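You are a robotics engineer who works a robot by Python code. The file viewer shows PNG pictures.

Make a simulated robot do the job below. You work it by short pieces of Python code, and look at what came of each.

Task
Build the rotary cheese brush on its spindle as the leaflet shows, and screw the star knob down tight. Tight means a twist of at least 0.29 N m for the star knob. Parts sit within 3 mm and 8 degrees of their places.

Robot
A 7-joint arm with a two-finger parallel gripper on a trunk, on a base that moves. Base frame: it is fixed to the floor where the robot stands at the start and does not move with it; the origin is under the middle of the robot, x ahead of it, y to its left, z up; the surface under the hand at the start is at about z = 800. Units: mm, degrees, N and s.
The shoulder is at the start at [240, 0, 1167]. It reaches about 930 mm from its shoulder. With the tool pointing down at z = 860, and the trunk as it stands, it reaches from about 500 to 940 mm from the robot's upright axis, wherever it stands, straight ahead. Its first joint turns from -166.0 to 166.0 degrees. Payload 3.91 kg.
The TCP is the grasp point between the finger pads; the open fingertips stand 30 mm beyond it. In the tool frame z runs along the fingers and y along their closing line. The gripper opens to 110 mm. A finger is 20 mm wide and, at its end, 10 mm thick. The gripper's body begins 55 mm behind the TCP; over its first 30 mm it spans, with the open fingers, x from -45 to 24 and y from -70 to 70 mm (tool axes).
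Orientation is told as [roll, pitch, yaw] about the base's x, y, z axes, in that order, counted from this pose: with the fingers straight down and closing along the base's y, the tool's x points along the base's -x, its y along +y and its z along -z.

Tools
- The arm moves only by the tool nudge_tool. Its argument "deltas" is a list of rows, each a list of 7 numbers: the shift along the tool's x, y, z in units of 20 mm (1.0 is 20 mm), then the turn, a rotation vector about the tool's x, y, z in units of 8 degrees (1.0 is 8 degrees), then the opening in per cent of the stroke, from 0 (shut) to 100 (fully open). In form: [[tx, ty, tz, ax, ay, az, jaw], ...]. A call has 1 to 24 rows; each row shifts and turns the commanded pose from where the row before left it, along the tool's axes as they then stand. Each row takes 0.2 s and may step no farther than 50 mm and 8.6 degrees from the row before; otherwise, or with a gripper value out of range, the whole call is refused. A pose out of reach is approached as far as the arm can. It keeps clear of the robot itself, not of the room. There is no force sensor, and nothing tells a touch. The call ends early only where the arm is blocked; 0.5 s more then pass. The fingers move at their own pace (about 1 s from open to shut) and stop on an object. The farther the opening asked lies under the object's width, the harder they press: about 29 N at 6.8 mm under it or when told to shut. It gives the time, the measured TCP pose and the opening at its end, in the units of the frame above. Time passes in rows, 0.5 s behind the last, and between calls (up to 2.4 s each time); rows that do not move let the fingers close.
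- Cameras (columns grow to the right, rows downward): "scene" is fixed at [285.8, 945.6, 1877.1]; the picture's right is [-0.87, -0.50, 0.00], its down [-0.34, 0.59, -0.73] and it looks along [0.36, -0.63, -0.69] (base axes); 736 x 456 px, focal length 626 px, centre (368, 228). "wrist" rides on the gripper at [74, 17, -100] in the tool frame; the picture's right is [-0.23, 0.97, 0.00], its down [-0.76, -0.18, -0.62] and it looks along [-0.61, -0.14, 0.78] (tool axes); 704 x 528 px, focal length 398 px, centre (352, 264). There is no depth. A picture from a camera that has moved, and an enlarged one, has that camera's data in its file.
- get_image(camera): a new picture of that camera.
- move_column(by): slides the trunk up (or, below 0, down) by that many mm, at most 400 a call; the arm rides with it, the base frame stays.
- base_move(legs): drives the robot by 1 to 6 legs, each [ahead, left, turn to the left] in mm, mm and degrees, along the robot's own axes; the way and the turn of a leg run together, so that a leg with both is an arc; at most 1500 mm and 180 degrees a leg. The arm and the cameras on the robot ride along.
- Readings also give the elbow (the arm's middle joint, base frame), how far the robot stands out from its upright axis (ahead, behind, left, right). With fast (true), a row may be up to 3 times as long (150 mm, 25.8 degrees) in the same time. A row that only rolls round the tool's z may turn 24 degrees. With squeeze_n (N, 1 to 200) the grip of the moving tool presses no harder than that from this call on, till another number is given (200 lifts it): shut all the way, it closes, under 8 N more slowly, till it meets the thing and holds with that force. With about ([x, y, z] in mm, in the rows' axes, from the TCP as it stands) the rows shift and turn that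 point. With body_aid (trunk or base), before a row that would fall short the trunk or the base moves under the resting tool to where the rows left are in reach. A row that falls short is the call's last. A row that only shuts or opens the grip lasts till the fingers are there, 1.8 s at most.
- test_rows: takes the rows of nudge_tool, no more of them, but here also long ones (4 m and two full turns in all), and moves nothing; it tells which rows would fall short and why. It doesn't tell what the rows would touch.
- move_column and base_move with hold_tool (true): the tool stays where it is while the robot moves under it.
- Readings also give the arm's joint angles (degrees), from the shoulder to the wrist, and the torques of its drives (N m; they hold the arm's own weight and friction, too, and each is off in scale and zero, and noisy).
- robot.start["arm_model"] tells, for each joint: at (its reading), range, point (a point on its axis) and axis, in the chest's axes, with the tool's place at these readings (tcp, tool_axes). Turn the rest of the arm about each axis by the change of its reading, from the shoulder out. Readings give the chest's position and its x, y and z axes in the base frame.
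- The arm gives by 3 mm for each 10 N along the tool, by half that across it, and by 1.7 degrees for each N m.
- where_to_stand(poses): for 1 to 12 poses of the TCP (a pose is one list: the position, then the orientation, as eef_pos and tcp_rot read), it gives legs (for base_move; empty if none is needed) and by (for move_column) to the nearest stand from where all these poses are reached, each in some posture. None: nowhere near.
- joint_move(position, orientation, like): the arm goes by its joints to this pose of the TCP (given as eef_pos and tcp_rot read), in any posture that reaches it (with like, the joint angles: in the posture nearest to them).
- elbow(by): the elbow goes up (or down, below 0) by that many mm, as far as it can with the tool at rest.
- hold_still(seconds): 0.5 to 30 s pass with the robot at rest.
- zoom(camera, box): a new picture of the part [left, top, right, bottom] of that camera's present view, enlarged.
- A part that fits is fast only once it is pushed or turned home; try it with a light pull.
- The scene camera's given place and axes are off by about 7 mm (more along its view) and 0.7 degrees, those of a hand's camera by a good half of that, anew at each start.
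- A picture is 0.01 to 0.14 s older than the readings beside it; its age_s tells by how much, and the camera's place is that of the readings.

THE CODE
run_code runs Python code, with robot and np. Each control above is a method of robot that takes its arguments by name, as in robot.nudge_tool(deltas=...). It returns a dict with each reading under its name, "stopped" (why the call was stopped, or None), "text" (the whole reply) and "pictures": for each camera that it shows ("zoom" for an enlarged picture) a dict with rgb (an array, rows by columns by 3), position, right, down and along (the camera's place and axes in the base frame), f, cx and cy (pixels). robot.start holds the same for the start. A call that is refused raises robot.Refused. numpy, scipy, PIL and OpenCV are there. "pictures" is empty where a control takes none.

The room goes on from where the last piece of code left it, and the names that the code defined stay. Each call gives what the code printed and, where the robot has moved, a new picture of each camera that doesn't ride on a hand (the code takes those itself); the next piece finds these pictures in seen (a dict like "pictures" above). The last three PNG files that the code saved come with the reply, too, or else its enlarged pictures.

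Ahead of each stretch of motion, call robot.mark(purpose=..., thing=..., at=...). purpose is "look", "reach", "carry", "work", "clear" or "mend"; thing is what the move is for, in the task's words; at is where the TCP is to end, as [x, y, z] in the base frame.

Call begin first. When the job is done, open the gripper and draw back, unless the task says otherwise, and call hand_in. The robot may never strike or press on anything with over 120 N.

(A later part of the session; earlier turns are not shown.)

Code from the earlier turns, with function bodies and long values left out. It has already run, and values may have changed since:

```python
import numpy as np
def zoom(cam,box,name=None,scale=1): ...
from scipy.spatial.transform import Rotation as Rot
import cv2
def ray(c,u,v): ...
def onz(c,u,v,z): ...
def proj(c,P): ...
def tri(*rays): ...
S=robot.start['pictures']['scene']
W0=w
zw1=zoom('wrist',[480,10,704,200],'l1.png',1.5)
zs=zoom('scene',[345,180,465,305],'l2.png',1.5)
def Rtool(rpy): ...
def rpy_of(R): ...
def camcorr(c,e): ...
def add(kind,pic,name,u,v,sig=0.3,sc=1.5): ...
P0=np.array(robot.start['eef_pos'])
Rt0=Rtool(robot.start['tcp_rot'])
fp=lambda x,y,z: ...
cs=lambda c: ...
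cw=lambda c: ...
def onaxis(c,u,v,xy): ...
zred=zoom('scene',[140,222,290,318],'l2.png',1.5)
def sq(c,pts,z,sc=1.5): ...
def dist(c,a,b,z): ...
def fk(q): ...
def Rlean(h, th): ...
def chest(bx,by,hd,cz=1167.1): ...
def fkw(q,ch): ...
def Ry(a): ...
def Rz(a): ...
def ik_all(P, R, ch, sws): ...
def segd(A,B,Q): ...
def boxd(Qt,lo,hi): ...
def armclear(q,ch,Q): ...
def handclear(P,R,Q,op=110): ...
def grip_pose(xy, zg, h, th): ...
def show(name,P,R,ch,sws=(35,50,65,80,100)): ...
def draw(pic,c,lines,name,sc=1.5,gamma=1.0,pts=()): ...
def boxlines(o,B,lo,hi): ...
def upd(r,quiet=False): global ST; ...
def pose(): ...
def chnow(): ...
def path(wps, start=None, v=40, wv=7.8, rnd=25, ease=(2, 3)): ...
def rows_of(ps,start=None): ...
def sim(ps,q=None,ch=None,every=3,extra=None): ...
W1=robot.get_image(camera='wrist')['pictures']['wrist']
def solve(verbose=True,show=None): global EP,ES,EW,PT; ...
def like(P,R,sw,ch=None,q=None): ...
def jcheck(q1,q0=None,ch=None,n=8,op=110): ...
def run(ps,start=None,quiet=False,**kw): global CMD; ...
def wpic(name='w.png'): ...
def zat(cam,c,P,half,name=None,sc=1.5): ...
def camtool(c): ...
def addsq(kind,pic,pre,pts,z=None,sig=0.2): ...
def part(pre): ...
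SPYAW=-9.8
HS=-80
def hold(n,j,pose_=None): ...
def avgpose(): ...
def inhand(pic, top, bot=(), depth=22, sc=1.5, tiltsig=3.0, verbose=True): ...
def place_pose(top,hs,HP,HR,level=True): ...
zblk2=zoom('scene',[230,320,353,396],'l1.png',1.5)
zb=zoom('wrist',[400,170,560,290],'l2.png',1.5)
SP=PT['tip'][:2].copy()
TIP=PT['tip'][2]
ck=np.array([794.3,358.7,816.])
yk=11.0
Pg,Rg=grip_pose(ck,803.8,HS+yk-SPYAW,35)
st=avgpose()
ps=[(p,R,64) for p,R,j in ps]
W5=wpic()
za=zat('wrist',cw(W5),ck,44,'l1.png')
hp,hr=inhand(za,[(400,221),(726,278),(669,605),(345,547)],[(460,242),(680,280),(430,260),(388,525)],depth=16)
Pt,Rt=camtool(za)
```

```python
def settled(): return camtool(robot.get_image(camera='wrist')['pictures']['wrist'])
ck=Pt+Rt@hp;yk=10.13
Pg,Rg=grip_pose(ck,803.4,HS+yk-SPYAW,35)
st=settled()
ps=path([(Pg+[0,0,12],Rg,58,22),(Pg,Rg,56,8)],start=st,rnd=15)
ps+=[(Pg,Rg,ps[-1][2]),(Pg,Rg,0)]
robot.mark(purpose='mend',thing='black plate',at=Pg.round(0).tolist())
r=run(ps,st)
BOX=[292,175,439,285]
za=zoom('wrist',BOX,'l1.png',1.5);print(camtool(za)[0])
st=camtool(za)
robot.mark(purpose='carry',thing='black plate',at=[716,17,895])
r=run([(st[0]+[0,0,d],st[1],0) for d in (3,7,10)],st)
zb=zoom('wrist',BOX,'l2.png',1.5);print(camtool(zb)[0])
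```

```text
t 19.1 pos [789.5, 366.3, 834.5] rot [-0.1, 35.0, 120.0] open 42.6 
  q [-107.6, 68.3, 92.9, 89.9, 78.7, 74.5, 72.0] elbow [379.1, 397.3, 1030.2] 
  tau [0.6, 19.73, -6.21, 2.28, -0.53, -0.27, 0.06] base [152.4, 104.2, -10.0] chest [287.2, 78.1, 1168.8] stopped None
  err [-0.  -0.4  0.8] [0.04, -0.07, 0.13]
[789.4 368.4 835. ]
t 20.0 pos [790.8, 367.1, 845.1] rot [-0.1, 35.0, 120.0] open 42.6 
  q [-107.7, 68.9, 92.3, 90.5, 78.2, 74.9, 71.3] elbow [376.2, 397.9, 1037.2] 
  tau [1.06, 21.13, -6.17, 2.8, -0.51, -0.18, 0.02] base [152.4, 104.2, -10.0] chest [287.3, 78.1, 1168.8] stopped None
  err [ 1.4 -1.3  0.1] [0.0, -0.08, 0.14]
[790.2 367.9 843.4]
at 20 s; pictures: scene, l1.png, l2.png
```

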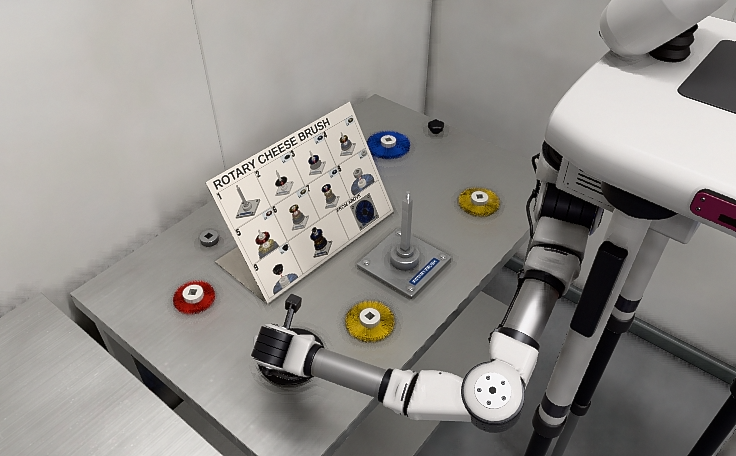

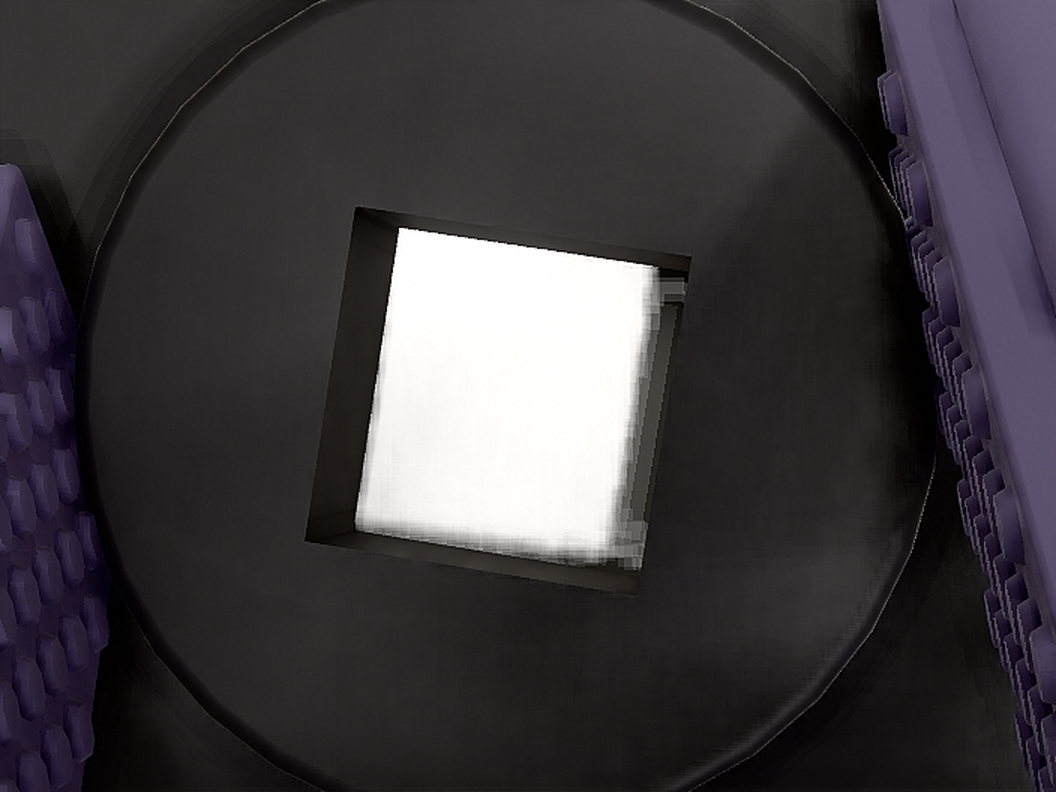

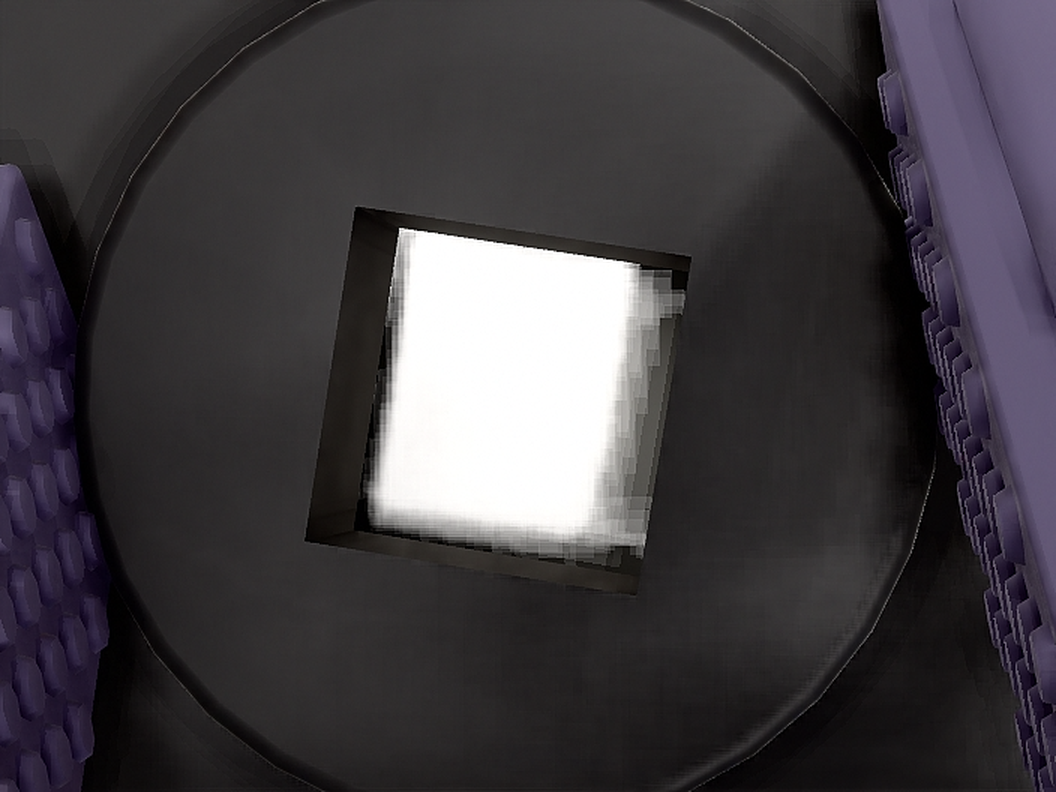

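```python
zc=zoom('wrist',BOX,'l1.png',1.5);print(camtool(zc)[0])
g=lambda z:cv2.cvtColor(z['rgb'],cv2.COLOR_RGB2GRAY).astype(np.float32)
for a_,b_ in ((za,zb),(zb,zc)):
    A_=g(a_)[20:110,60:200];B_=g(b_)[20:110,60:200]
    print(cv2.phaseCorrelate(A_,B_,cv2.createHanningWindow((140,90),cv2.CV_32F)))
HP,HR=inhand(zb,[(356,206),(692,257),(637,597),(304,540)],[(420,232),(640,264),(395,250),(358,515)],depth=16)
Pa,Ra=place_pose([*SP,TIP+16+8],HS,HP,HR);print(Pa,rpy_of(Ra))
st=camtool(zc)
Rm=Rot.from_matrix([st[1],Ra]).mean().as_matrix()
ps=path([(st[0]+[-5,-15,45],st[1],0,25),((750,200,1000),Rm,0),(Pa+[8,90,15],Ra,0),(Pa+[0,0,12],Ra,0,25),(Pa,Ra,0,10)],start=st,v=32)
ps=[(p,R,0) for p,R,j in ps]
print(len(ps));qq=sim(ps,every=2)
for p,R,j in ps:
    c_=p+R@HP; print((round(np.linalg.norm(c_[:2]-SP)-69),round(c_[2]-16-TIP)),end=' ')
```

```text
[790.2 367.9 843.4]
((-0.020761550034720244, -0.1403103440240443), 0.815422037354222)
((-0.033919613570745355, 0.11951520394936921), 0.853533007774824)
hub top [794.59 360.5  824.42] tilt [-0.04  0.11] yaw 10.22 in tool [-3.78 -0.09 20.46] rms 0.67
[ 716.1   16.3 1058.7] [-0.1 35.  99.9]
19
1 [787. 359. 869.] [-108.   71.   91.   94.   77.   76.   68.] dq 3 el [ 372.  401. 1048.] leaf 227 147 spn 312 301 
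3 [779. 325. 909.] [-110.   73.   90.  102.   76.   77.   63.] dq 5 el [ 363.  406. 1063.] leaf 235 158 spn 312 269 
5 [768. 276. 944.] [-110.   75.   88.  111.   75.   77.   57.] dq 4 el [ 359.  409. 1076.] leaf 243 175 spn 276 228 
7 [756. 228. 980.] [-109.   77.   86.  119.   73.   77.   51.] dq 4 el [ 364.  413. 1091.] leaf 257 192 spn 233 188 
9 [ 744.  180. 1016.] [-107.   79.   82.  125.   69.   78.   46.] dq 3 el [ 378.  417. 1108.] leaf 272 211 spn 199 140 
11 [ 731.  133. 1053.] [-103.   82.   77.  129.   65.   78.   41.] dq 2 el [ 401.  420. 1128.] leaf 287 231 spn 176 96 
13 [ 722.   86. 1073.] [-98.  85.  75. 133.  63.  76.  35.] dq 3 el [ 429.  419. 1144.] leaf 292 239 spn 154 63 
15 [ 718.   39. 1071.] [-93.  86.  75. 136.  66.  71.  28.] dq 4 el [ 461.  414. 1155.] leaf 285 232 spn 124 34 
17 [ 716.   17. 1062.] [-91.  87.  77. 138.  69.  69.  24.] dq 1 el [ 476.  411. 1156.] leaf 277 224 spn 105 16 
18 [ 716.   16. 1059.] [-91.  87.  78. 138.  69.  68.  24.] dq 1 el [ 476.  411. 1155.] leaf 275 222 spn 102 13 
(289, -200) (282, -181) (269, -161) (247, -142) (222, -124) (197, -106) (172, -89) (147, -71) (122, -53) (97, -35) (73, -16) (49, 2) (25, 17) (1, 22) (-23, 22) (-47, 21) (-64, 17) (-69, 11) (-69, 8)
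at 20 s; pictures: l1.png
```

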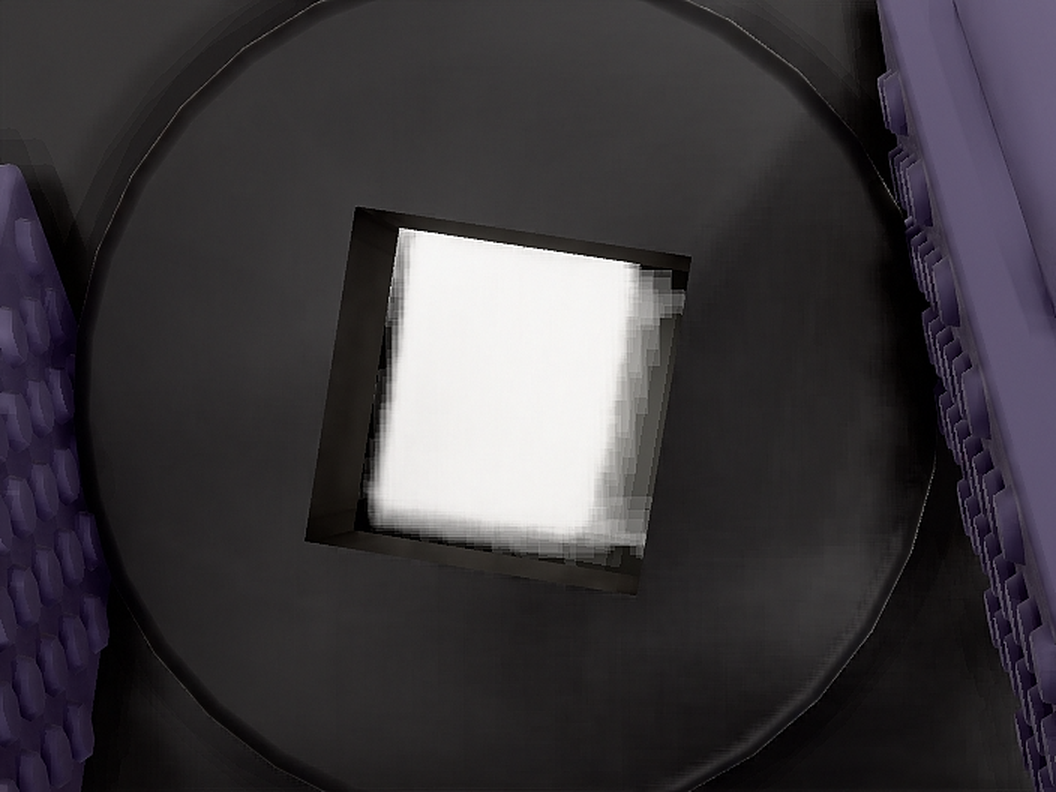

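```python
robot.mark(purpose='carry',thing='black plate',at=[716,16,899])
r=run(ps,st)
W6=wpic()
za=zoom('wrist',BOX,'l1.png',1.5)
print(camtool(za)[0],rpy_of(camtool(za)[1]),proj(cw(za),PT['tip'])*1.5)
```

```text
t 24.1 pos [714.9, 15.3, 1058.7] rot [-0.4, 35.2, 100.1] open 42.6 
  q [-91.5, 87.0, 77.5, 138.6, 69.3, 67.9, 23.7] elbow [474.0, 409.5, 1157.7] 
  tau [0.65, 14.27, -5.55, -0.88, -0.05, -0.9, 0.05] base [152.4, 104.2, -10.0] chest [287.3, 78.1, 1168.8] stopped None
  err [-1.2 -1.   0. ] [-0.14, -0.29, 0.36]
[ 716.7   15.7 1058.5] [ -0.2  35.2 100.1] [552.7 417.8]
at 24 s; pictures: scene, w.png, l1.png
```

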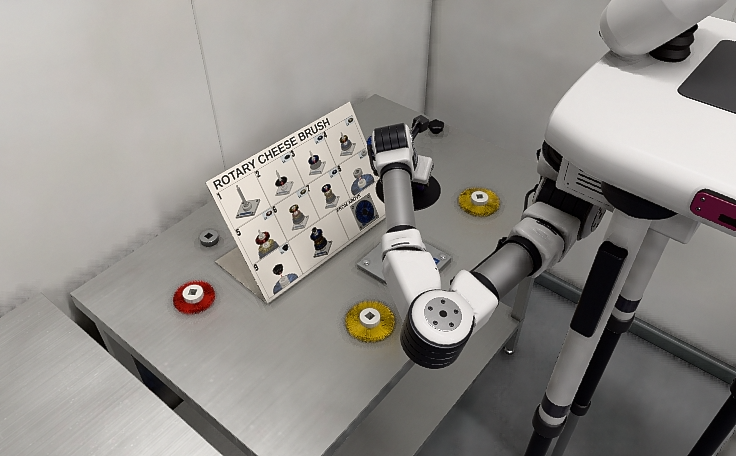

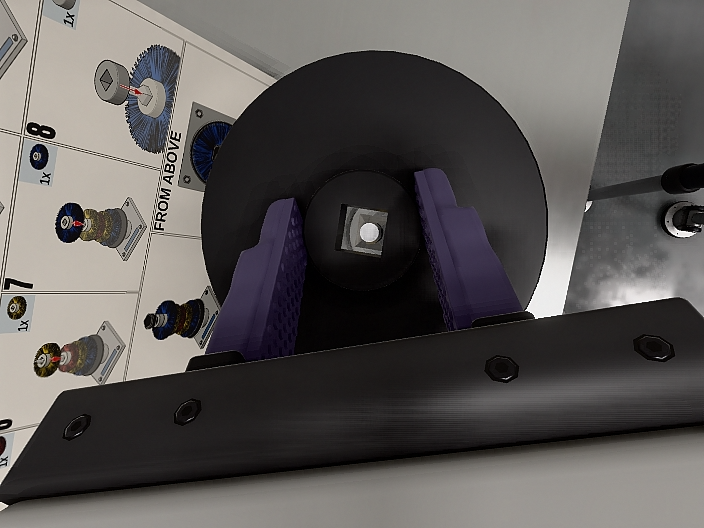

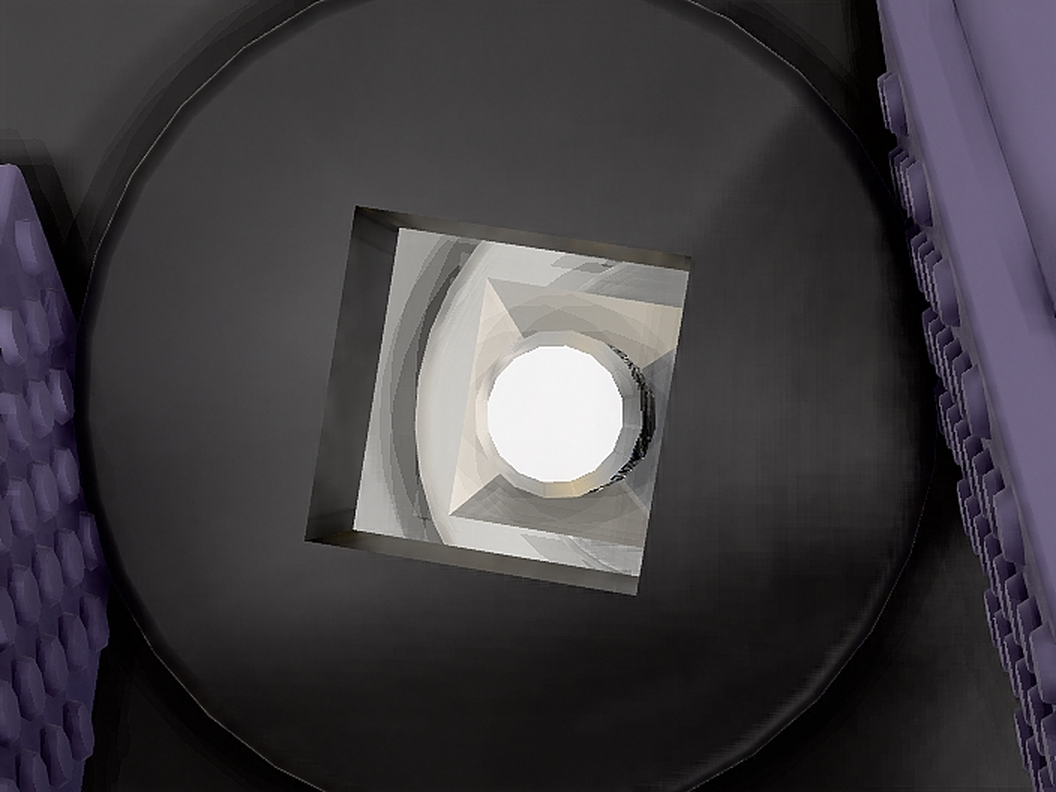

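```python
def align(pic,tip,corners,HP,HR):
    c=cw(pic);Pt,Rt=camtool(pic)
    T=onz(c,tip[0]/1.5,tip[1]/1.5,TIP); Q=[onz(c,u/1.5,v/1.5,TIP-23) for u,v in corners]
    yaw=None
    if len(Q)>1:
        e=Q[1]-Q[0]; yaw=(np.degrees(np.arctan2(e[1],e[0]))+45)%90-45
    H=Pt+Rt@HP; RH=Rt@HR; hy=(np.degrees(np.arctan2(RH[1,0],RH[0,0]))+45)%90-45
    with np.printoptions(precision=2): print('tip',T,'hub top',H,'hub axis',RH[:,2].round(3).tolist(),'yaw spindle',yaw,'hub',hy,'side',np.linalg.norm(e) if yaw else None,'cam above tip',c['position']-T)
    return T,yaw
T,yw=align(za,(555,413),[(487,277),(450,514)],HP,HR)
c=cw(za)
for a_,b_ in (((487,277),(680,308)),((450,514),(640,546))):
    e=onz(c,b_[0]/1.5,b_[1]/1.5,TIP-23)-onz(c,a_[0]/1.5,a_[1]/1.5,TIP-23);print((np.degrees(np.arctan2(e[1],e[0]))+45)%90-45)
e=PT['bNL']-PT['bNR'];print('stand yaw',np.degrees(np.arctan2(e[1],e[0]))-90)
print('seat',tri(ray(cs(zs),557/1.5,392/1.5),ray(cw(zw1),611/1.5,401/1.5)),'shoulder',tri(ray(cs(zs),571/1.5,131/1.5),ray(cw(zw1),907/1.5,596/1.5)))
```

```text
tip [ 717.54    7.59 1015.72] hub top [ 718.36    7.17 1039.62] hub axis [-0.003, 0.002, 1.0] yaw spindle -9.41569258472218 hub -9.514157334867015 side 15.883899310707228 cam above tip [-14.81   1.51 166.44]
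-9.913660020388306
-9.779375628090548
stand yaw -9.738445762506032
seat (array([710.5,  16.4, 848.7]), [0.15258851054130698, 0.15258851054133096]) shoulder (array([711.1,  16.2, 992.6]), [0.072960204176357, 0.07296020417632672])
at 24 s; pictures: none, as the robot has not moved
```

```python
st=camtool(za)
Pa,Ra=place_pose([T[0],T[1],TIP+16+8],HS,HP,HR)
ps=[(Pa-[0,0,d],Ra,0) for d in (4,11,18,24,30,36,43,52)]
r=run(ps,st)
zb=zoom('wrist',BOX,'l1.png',1.5)
print(camtool(zb)[0],rpy_of(camtool(zb)[1]))
```

```text
t 26.2 pos [714.5, 16.5, 1009.6] rot [-0.2, 34.6, 99.7] open 42.6 
  q [-92.6, 84.0, 86.0, 139.5, 76.6, 65.3, 25.8] elbow [468.1, 412.5, 1133.0] 
  tau [1.39, 14.76, -5.08, 0.28, -0.29, -0.46, -0.07] base [152.5, 104.2, -10.0] chest [287.4, 78.1, 1168.7] stopped None
  err [-1.4  0.4  2.9] [0.42, -0.02, -0.16]
[ 715.4   16.5 1008. ] [-0.2 34.7 99.6]
at 26 s; pictures: scene, l1.png
```

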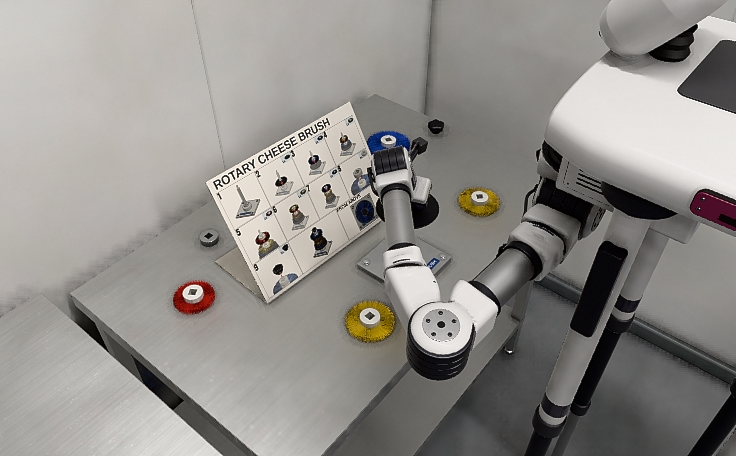

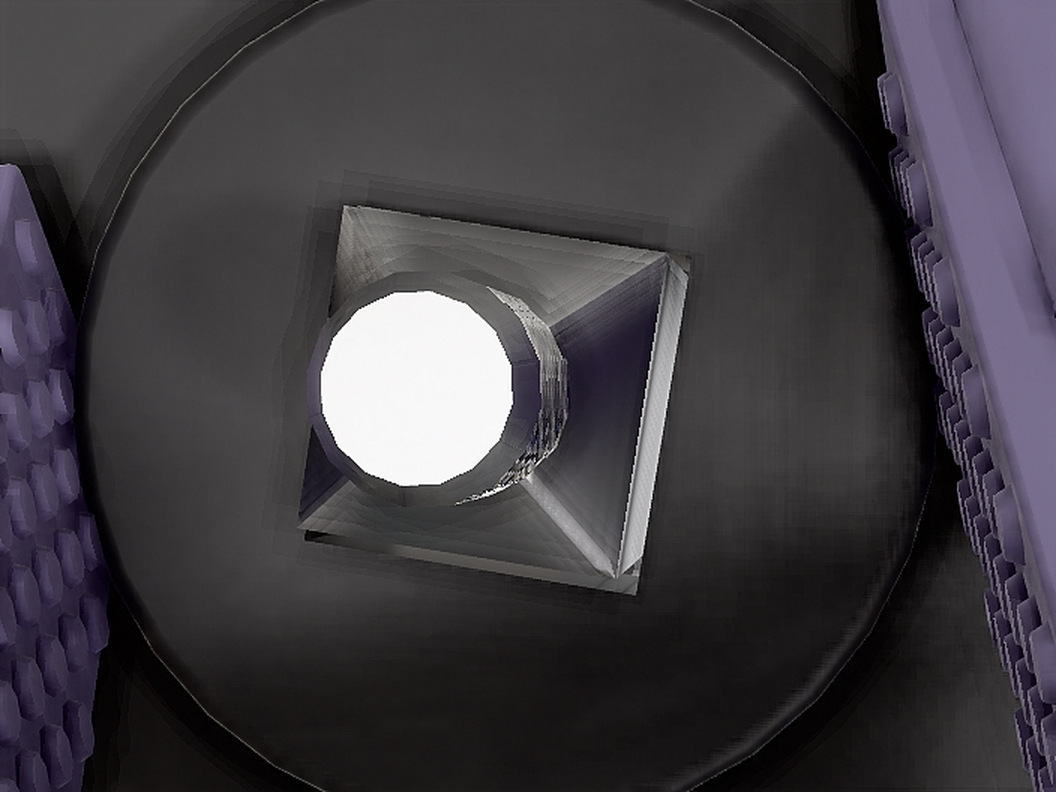

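```python
st=camtool(zb)
T2=onz(cw(zb),416/1.5,388/1.5,TIP);print(T2,cw(zb)['position']-T2)
Pd=np.array([715.7,16.3,st[0][2]-104])
cu,yu,_=part('u');print(cu,yu)
qd=sim(path([(Pd,Ra,44)],start=st))
for hs_ in (-80,):
  for th in (35,):
    hp_=hs_+(yu-SPYAW)%90
    Pg,Rg=grip_pose(cu,810.5,hp_,th);print('heading',hp_)
    ps=path([(Pd+[0,25,100],Ra,64),(Pd+[15,0,190],Ra,64),((830,-230,1100),Rlean(-50,35),64),(Pg+[-5,10,150],Rg,64),(Pg,Rg,64)],start=(Pd,Ra),v=45)
    sim(ps,qd,every=2)
    show('blue',Pg,Rg,chnow())
```

```text
[ 717.4    7.7 1015.7] [-15.7   1.3 115.9]
[ 971.4 -387.5  822.2] -38.3
2 [716.  16. 940.] [-93.  80.  98. 138.  87.  61.  29.] dq 5 el [ 461.  408. 1100.] leaf 215 144 spn 23 19 
4 [716.  16. 904.] [-94.  77. 103. 137.  91.  59.  31.] dq 2 el [ 457.  405. 1082.] leaf 196 125 spn 21 5 
heading -18.5
1 [716.  29. 954.] [-95.  81.  95. 138.  83.  62.  31.] dq 6 el [ 451.  411. 1107.] leaf 224 150 spn 38 26 
3 [ 721.   32. 1036.] [-93.  86.  82. 137.  71.  67.  28.] dq 7 el [ 462.  414. 1147.] leaf 263 185 spn 91 26 
5 [ 740.   -8. 1092.] [-85.  92.  74. 135.  67.  66.  17.] dq 7 el [ 512.  399. 1191.] leaf 270 189 spn 124 57 
7 [ 772.  -86. 1097.] [-71. 100.  77. 132.  77.  57.  -6.] dq 12 el [ 585.  354. 1241.] leaf 236 149 spn 129 105 
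9 [ 804. -167. 1098.] [-56. 108.  82. 126.  87.  54. -28.] dq 11 el [ 648.  282. 1283.] leaf 201 109 spn 169 158 
11 [ 841. -241. 1089.] [-40. 111.  89. 116.  96.  55. -47.] dq 9 el [ 694.  199. 1300.] leaf 164 87 spn 206 211 
13 [ 890. -298. 1049.] [-26. 109.  98. 103. 104.  57. -61.] dq 7 el [ 725.  118. 1281.] leaf 129 88 spn 190 244 
15 [ 940. -354. 1005.] [-11. 104. 105.  85. 108.  61. -70.] dq 9 el [ 738.   34. 1246.] leaf 131 100 spn 128 298 
17 [ 960. -378.  935.] [ -4.  97. 110.  74. 113.  59. -74.] dq 4 el [ 739.  -10. 1200.] leaf 131 120 spn 78 324 
19 [ 963. -384.  856.] [ -1.  90. 114.  68. 118.  54. -76.] dq 3 el [ 736.  -29. 1153.] leaf 106 123 spn 33 329 
20 [ 963. -385.  841.] [ -0.  88. 114.  67. 119.  53. -76.] dq 2 el [ 734.  -33. 1144.] leaf 102 125 spn 24 331 
blue [ 963. -385.  841.] hand-leaflet 125
    35 [ 12. 103. 145.  67. -85. -34.  96.] elbow [ 709.  -93. 1223.] leaf 126 spn 131
    35 [ 12. 103. 145.  67.  95.  34. -84.] elbow [ 709.  -93. 1223.] leaf 126 spn 131
    50 [  6.  98. 132.  67. -74. -42.  98.] elbow [ 725.  -64. 1194.] leaf 115 spn 87
    50 [  6.  98. 132.  67. 106.  42. -82.] elbow [ 725.  -64. 1194.] leaf 115 spn 87
    65 [  1.  91. 119.  67. -65. -50. 102.] elbow [ 733.  -40. 1158.] leaf 105 spn 41
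    65 [  1.  91. 119.  67. 115.  50. -78.] elbow [ 733.  -40. 1158.] leaf 105 spn 41
    80 [ -2.  83. 106.  67. -55. -57. 107.] elbow [ 734.  -23. 1117.] leaf 97 spn -6
    80 [ -2.  83. 106.  67. 125.  57. -73.] elbow [ 734.  -23. 1117.] leaf 97 spn -6
    100 [ -3.  72.  90.  67. -42. -65. 115.] elbow [ 723.  -13. 1060.] leaf 90 spn -32
    100 [ -3.  72.  90.  67. 138.  65. -65.] elbow [ 723.  -13. 1060.] leaf 90 spn -32
at 26 s; pictures: none, as the robot has not moved
```

```python
U=np.array([0.9855,-0.1695,0]);V=np.array([0.1695,0.9855,0])
LB=np.array([onz(cs(S),267,303,800),onz(cs(S),395,213,800),[0,0,0],[0,0,0]]);n_=(LB[1]-LB[0])/np.linalg.norm(LB[1]-LB[0])
for i,q_,o in ((3,(206,181),LB[0]),(2,(349,101),LB[1])):
    p,d=ray(cs(S),*q_);LB[i]=p+d*((o-p)@n_)/(d@n_)
print(LB); LEAF=np.array([(1-t)*((1-s_)*LB[0]+s_*LB[1])+t*((1-s_)*LB[3]+s_*LB[2]) for s_ in np.linspace(0,1,43) for t in np.linspace(0,1,30)])
for q_ in [(71,293),(375,95),(571,185),(322,455),(215,261)]:
    p=onz(cs(S),*q_,800);print(p,round(p@U),round(p@V))
print('leaflet uv',[(round(p@U),round(p@V)) for p in LB])
uu,vv=np.meshgrid(np.arange(840,1235,10.),np.arange(-400,680,10.));G=uu[...,None]*U+vv[...,None]*V+[0,0,810]
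def vis(c,wrist=True):
    o=np.array(c['position']);D=G-o;uv=proj(c,G);ok=(D@c['along']>0)&(uv[...,0]>0)&(uv[...,1]>0)
    ok&=((uv[...,0]<704)&(uv[...,1]<399-0.146*uv[...,0])) if wrist else ((uv[...,0]<736)&(uv[...,1]<456))
    e1,e2=LB[1]-LB[0],LB[3]-LB[0];nn=np.cross(e1,e2);t=((LB[0]-o)@nn)/(D@nn);X=o+t[...,None]*D-LB[0]
    a,b=X@e1/(e1@e1),X@e2/(e2@e2)
    return ok&~((t>0)&(t<1)&(a>0)&(a<1)&(b>0)&(b<1))
def camat(P,R):
    B=R@Rt0.T@np.stack([W0['right'],W0['down'],W0['along']],1)
    return cw(dict(position=P+R@Rt0.T@(W0['position']-P0),right=B[:,0],down=B[:,1],along=B[:,2],f=398.2,cx=352,cy=264))
from scipy.ndimage import distance_transform_edt as edt
seenm=vis(cs(S),False)|vis(cw(W0))|vis(cw(W1))
def cand(m): return (edt(np.pad(~m,1))[1:-1,1:-1]*10>60)&(uu>1050-(vv-400)*-0.07+60)
C_=cand(seenm);print('hidden centres: u',uu[C_].min(),uu[C_].max(),'v',vv[C_].min(),vv[C_].max(),C_.sum())
for P,h in [(Pg+[0,0,80],-18.5),(Pg+[0,0,200],-18.5),(Pg+[0,20,300],-18.5),(Pg+[0,20,300],10),(Pg+[0,20,200],20)]:
    m=vis(camat(P,Rlean(h,35)));C2=cand(seenm|m);print(P,h,C2.sum(),vv[C2].min() if C2.any() else None)
Pr,Rr=grip_pose(part('r')[0],810,-15,35)
for dz in (80,200,300):
    m=vis(camat(Pr+[0,0,dz],Rr));C2=cand(seenm|m);print('red',dz,C2.sum(),vv[C2].max() if C2.any() else None)
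```

```text
[[ 925.9  265.8  800. ]
 [ 818.4 -138.   800. ]
 [ 973.2 -179.2 1061. ]
 [1073.2  226.6 1059.6]]
[1326.9  458.7  800. ] 1230 677
[1140.4 -612.7  800. ] 1228 -411
[ 458.7 -470.7  800. ] 532 -386
[628.8 505.3 800. ] 534 605
[1109.5  221.6  800. ] 1056 406
leaflet uv [(867, 419), (830, 3), (989, -12), (1019, 405)]
hidden centres: u 1100.0 1170.0 v 120.0 250.0 92
[ 963.2 -384.7  920.8] -18.5 92 120.0
[ 963.2 -384.7 1040.8] -18.5 15 210.0
[ 963.2 -364.7 1140.8] -18.5 0 None
[ 963.2 -364.7 1140.8] 10 0 None
[ 963.2 -364.7 1040.8] 20 0 None
red 80 92 250.0
red 200 51 220.0
red 300 0 None
at 26 s; pictures: none, as the robot has not moved
```

```python
ps=[(np.array([715.7,16.3,st[0][2]-d]),Ra,0) for d in (12,32,54,76,92,101,104)]
ps+=[(ps[-1][0],Ra,62)]
robot.mark(purpose='carry',thing='black plate',at=Pd.round(0).tolist())
r=run(ps,st)
W7=wpic()
```

```text
t 28.3 pos [713.4, 12.3, 904.8] rot [0.1, 35.0, 99.9] open 61.8 
  q [-93.9, 77.1, 103.4, 137.0, 91.9, 59.5, 30.0] elbow [456.6, 403.3, 1081.5] 
  tau [0.67, 13.63, -5.04, 2.42, -0.15, -0.59, 0.04] base [152.4, 104.2, -10.0] chest [287.2, 78.1, 1169.3] stopped None
  err [-2.3 -4.   0.8] [-0.02, 0.15, -0.13]
at 28 s; pictures: scene, w.png
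```

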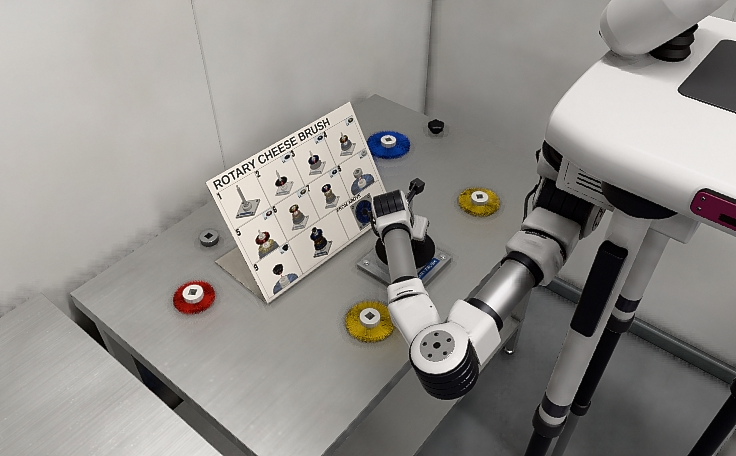

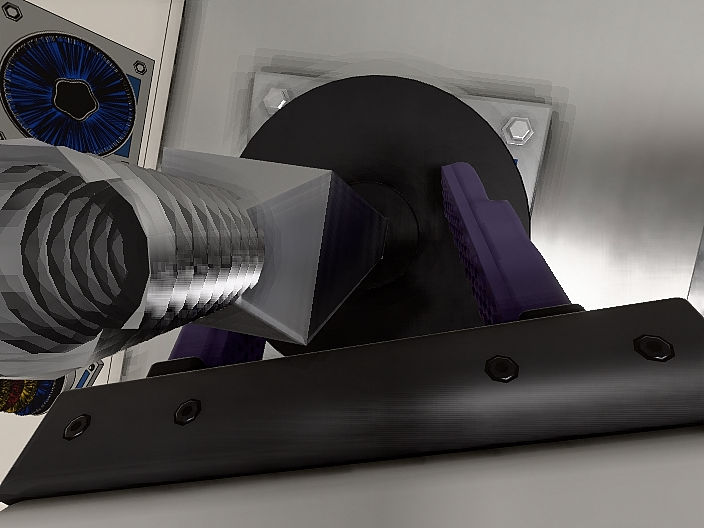

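```python
st=settled();print(st[0])
hp_=HS+(yu-SPYAW)%90
Pg,Rg=grip_pose(cu,810.3,hp_,35)
Pv=Pg+[-3,12,275]
ps=path([(st[0]+[0,8,30],st[1],62,25),(st[0]+[0,25,110],st[1],62),(st[0]+[12,10,200],st[1],62),((830,-230,1125),Rlean(-45,35),62),(Pv,Rg,62)],start=st,v=45)
print(len(ps));qq=sim(ps,every=2)
print(cand(seenm|vis(camat(Pv,Rg))).sum())
print(robot.test_rows(deltas=rows_of(ps,st))['text'])
```

```text
[715.5  14.3 905.1]
18
1 [716.  22. 935.] [-94.  79.  98. 138.  87.  62.  30.] dq 4 el [ 456.  408. 1096.] leaf 209 132 spn 27 24 
3 [ 717.   35. 1012.] [-95.  84.  86. 138.  74.  67.  29.] dq 7 el [ 454.  414. 1133.] leaf 251 173 spn 75 29 
5 [ 728.   21. 1090.] [-90.  89.  73. 135.  65.  70.  24.] dq 5 el [ 484.  409. 1176.] leaf 279 201 spn 132 49 
7 [ 756.  -46. 1111.] [-79.  98.  73. 134.  71.  62.   4.] dq 12 el [ 546.  380. 1228.] leaf 260 175 spn 138 97 
9 [ 788. -125. 1117.] [-65. 107.  78. 129.  81.  55. -21.] dq 12 el [ 612.  319. 1284.] leaf 229 138 spn 162 142 
11 [ 820. -203. 1123.] [-49. 115.  84. 121.  89.  54. -42.] dq 10 el [ 662.  236. 1324.] leaf 198 107 spn 215 198 
13 [ 869. -272. 1122.] [-32. 117.  92. 107.  93.  58. -56.] dq 8 el [ 696.  149. 1333.] leaf 173 93 spn 245 256 
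15 [ 926. -336. 1118.] [-16. 115.  99.  88.  95.  63. -62.] dq 10 el [ 715.   59. 1318.] leaf 172 118 spn 204 321 
17 [ 960. -373. 1116.] [ -6. 113. 103.  73.  95.  66. -63.] dq 5 el [ 717.    1. 1301.] leaf 187 138 spn 179 364 
0
every row is in reach
at 28 s; pictures: scene
```

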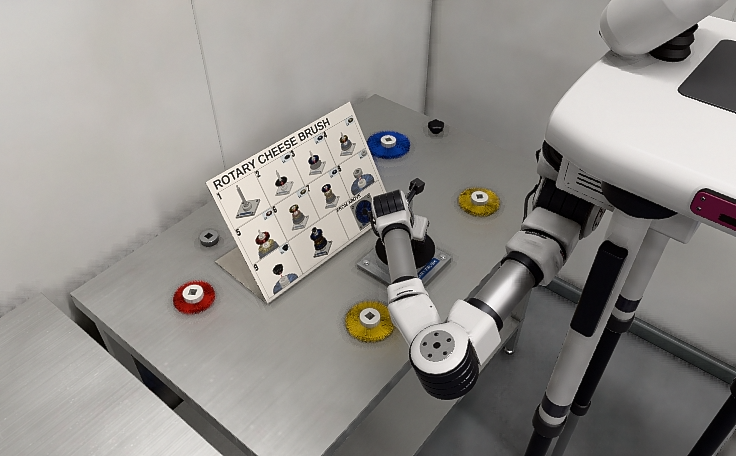

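```python
ps=[(p,R,62) for p,R,j in ps]
robot.mark(purpose='clear',thing='black plate',at=ps[5][0].round(0).tolist())
robot.mark(purpose='reach',thing='first blue brush disc',at=Pg.round(0).tolist())
r=run(ps,st)
W8=wpic()
zs2=zoom('scene',[345,180,465,305],'l2.png',1.5)
```

```text
t 32.5 pos [960.0, -371.0, 1115.3] rot [0.2, 35.0, 161.8] open 61.8 
  q [-7.3, 106.6, 94.0, 73.7, 103.3, 72.8, -62.2] elbow [729.6, 5.6, 1268.9] 
  tau [0.79, 25.33, -5.68, -1.61, 0.74, -0.43, -0.05] base [152.4, 104.2, -10.0] chest [288.1, 77.8, 1166.5] stopped None
  err [-0.2  1.7 -0.3] [-0.16, 0.05, 0.19]
at 32 s; pictures: scene, w.png, l2.png
```

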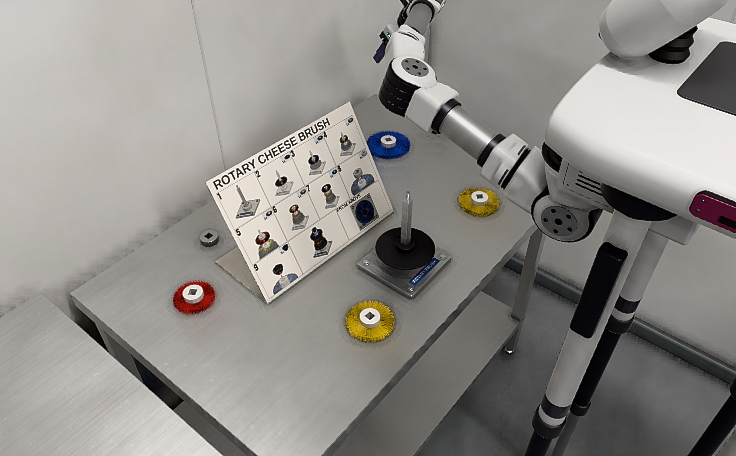

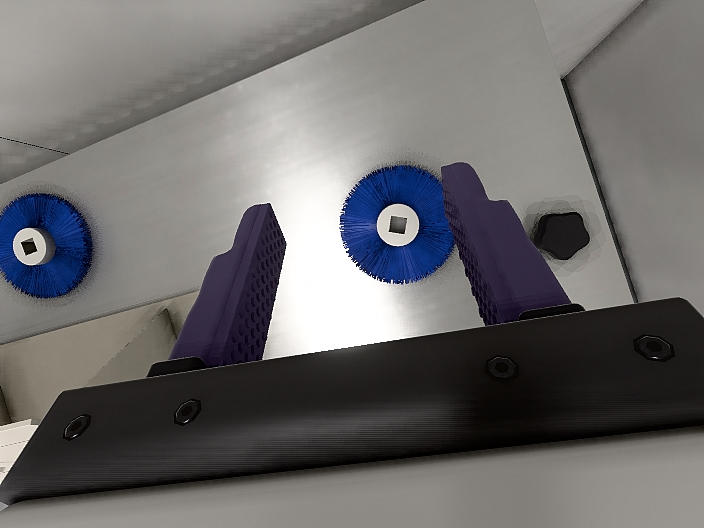

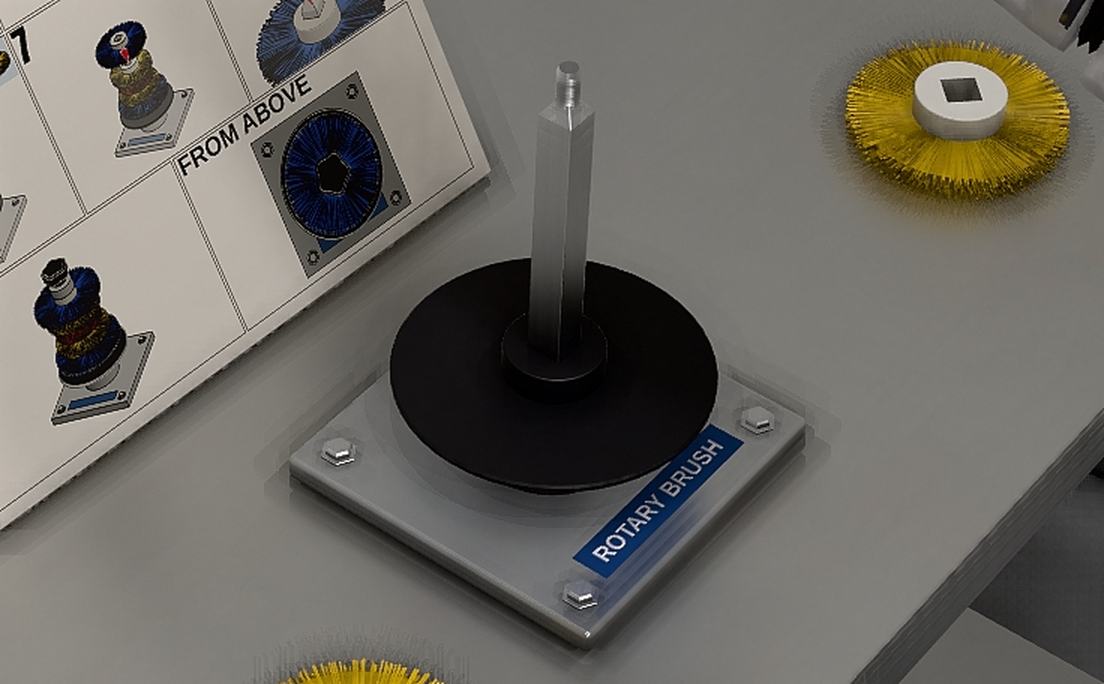

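```python
za=zoom('wrist',[0,185,160,305],'l1.png',1.5)
zb=zoom('wrist',[340,181,457,269],'l2.png',1.5)
zk=zoom('wrist',[503,192,620,280],'l3.png',1.5)
print('black hub top on spindle',onaxis(cs(zs2),559/1.5,359/1.5,[711,16.3]))
for q_ in [(0,184),(420,0),(535,0),(635,300),(200,290),(0,344),(32,420)]:
    p=onz(cw(W8),*q_,800);print(p,round(p@U),round(p@V))
for q_ in [(562,80),(637,300)]:
    p=onz(cw(W8),*q_,50);print('wall',p,round(p@U),round(p@V))
```

```text
black hub top on spindle [710.7  16.2 867.9]
[1255.9   14.3  800. ] 1235 227
[1165.9 -517.7  800. ] 1237 -313
[1103.  -613.7  800. ] 1191 -418
[ 786.3 -559.5  800. ] 870 -418
[1019.5 -147.7  800. ] 1030 27
[1087.7  125.   800. ] 1051 308
[983.5 138.4 800. ] 946 303
wall [1120.4 -968.9   50. ] 1268 -765
wall [ 485.7 -864.6   50. ] 625 -770
at 32 s; pictures: l1.png, l2.png, l3.png
```

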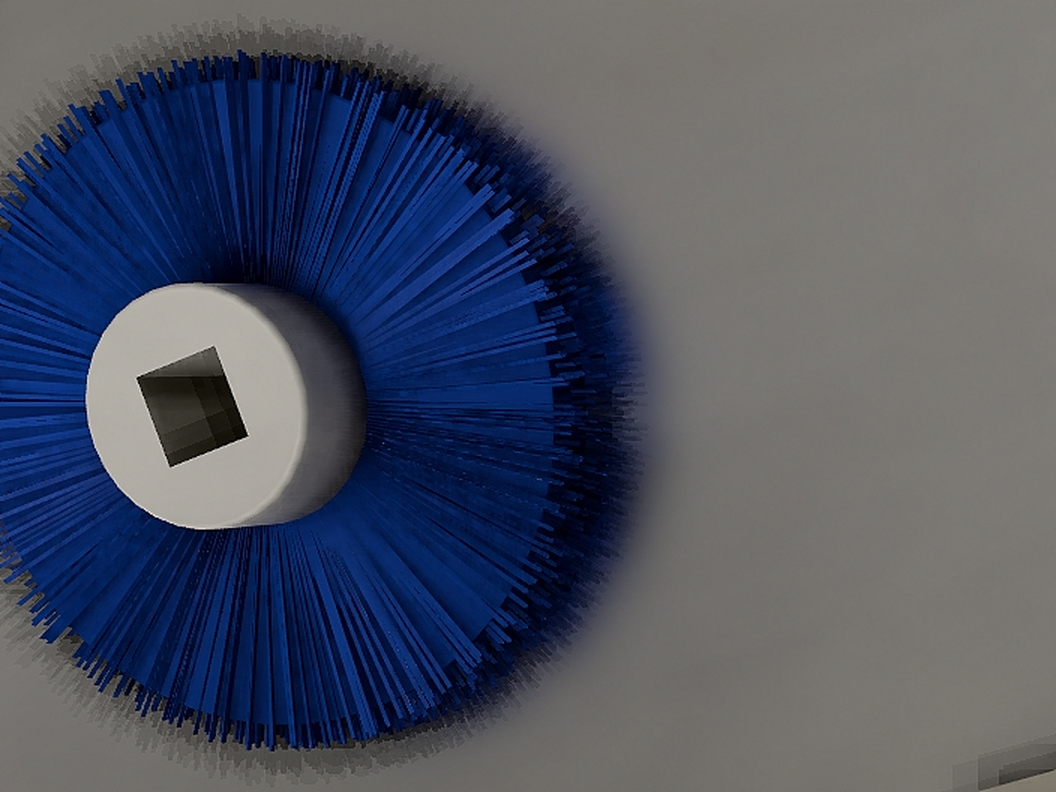

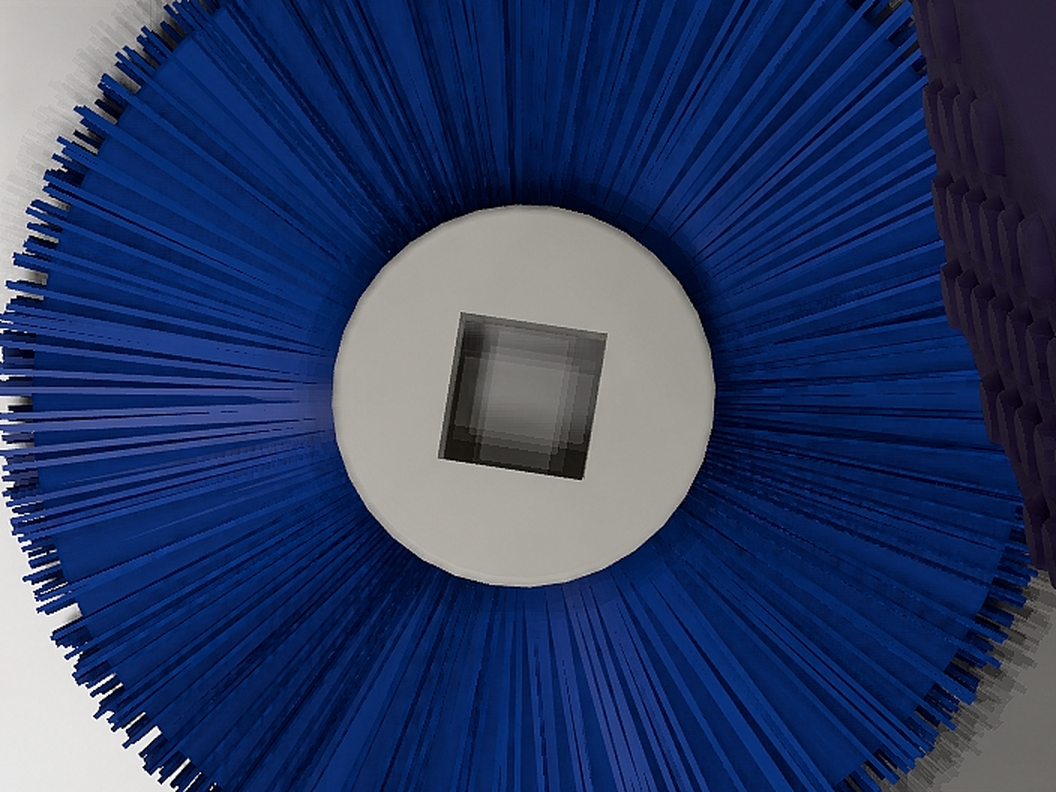

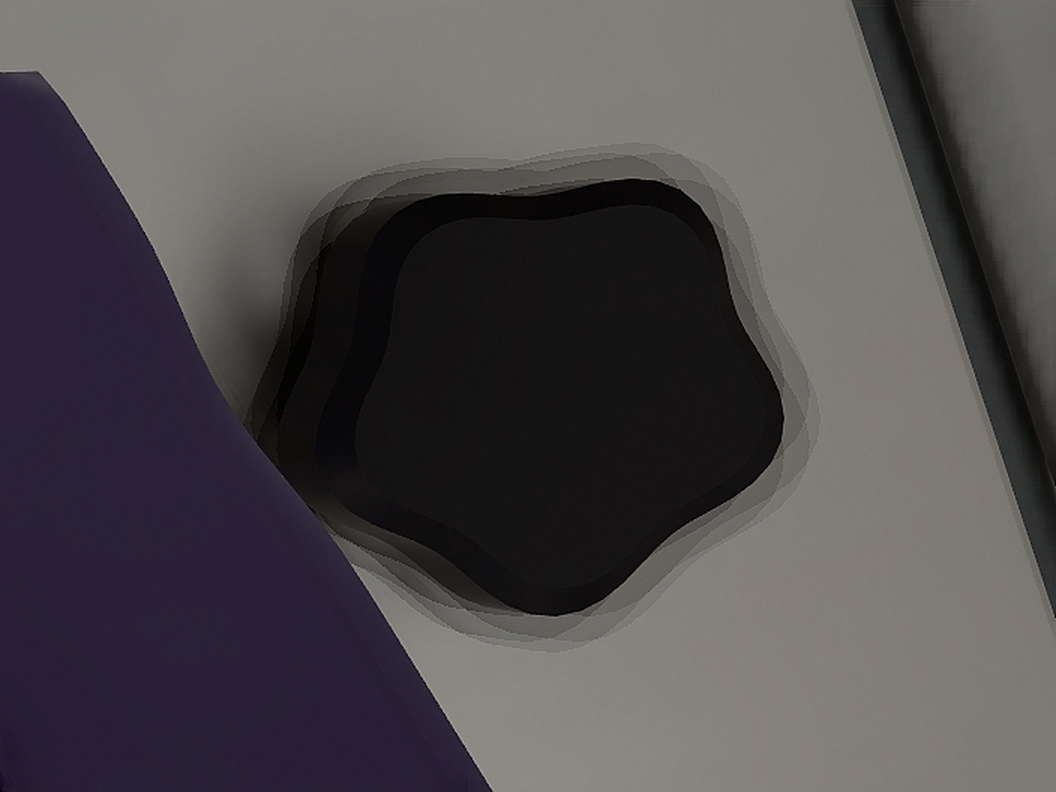

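```python
addsq('w',zb,'u',[(460,312),(607,334),(583,480),(438,458)])
import inspect
s=solve(show=['tip'])
print(part('u'))
B2=sq(cw(za),[(136,378),(215,346),(248,436),(170,467)],822.2);print(B2,B2[0]@U,B2[0]@V)
zz=zoom('scene',[375,215,445,275])
def circ(c,r,n=48): return [np.array(c)+r*np.array([np.cos(a),np.sin(a),0]) for a in np.linspace(0,2*np.pi,n+1)]
draw(zz,cs(zz),[circ([*SP,864.7],22),circ([*SP,851.7],69)],'l1.png',gamma=0.5)
CO=sq(cs(zred),[(507,75),(542,95),(506,123),(471,102)],814);print('collar',CO,CO[0]@U,CO[0]@V)
```

```text
cost 41.64956256943741 101
ES [ 3.54  0.83 13.02  0.23  0.24  0.34] [2.91 2.78 1.9  0.11 0.11 0.07]
EW [-3.17 -0.16  1.53  0.1   0.3  -0.04] [0.33 0.32 0.57 0.08 0.07 0.1 ]
stop [ 488.4 -246.5 1364.7] [-0.24  0.33 -0.23 -0.04  0.02  0.03]
stop [ 588.  -227.9 1365.8] [ 0.27 -0.34  0.09  0.05  0.01  0.01]
stop [ 696.1   33.1 1182.5] [-0.1   0.05  0.1  -0.01 -0.02  0.  ]
stop [ 798.9  427.7 1035.3] [-0.05  0.05 -0.16  0.   -0.02 -0.05]
stop [ 959.1 -386.4 1240. ] [ 0.27 -0.02 -0.04  0.01  0.05  0.01]
tip [ 717.39    8.37 1016.07] [0.65 0.63 0.86]
(array([ 971.6, -386.3,  822.5]), -38.0, 16.89)
(array([1160.1,   -0.1,  822.2]), -9.7, array([16.8, 17. , 16.8, 16.8])) 1143.2642295087624 196.55699560502086
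collar (array([1166.9,  172.9,  814. ]), -6.5, array([16.5, 17. , 16.8, 17.2])) 1120.6365675007414 368.1799283574653
at 32 s; pictures: l1.png
```

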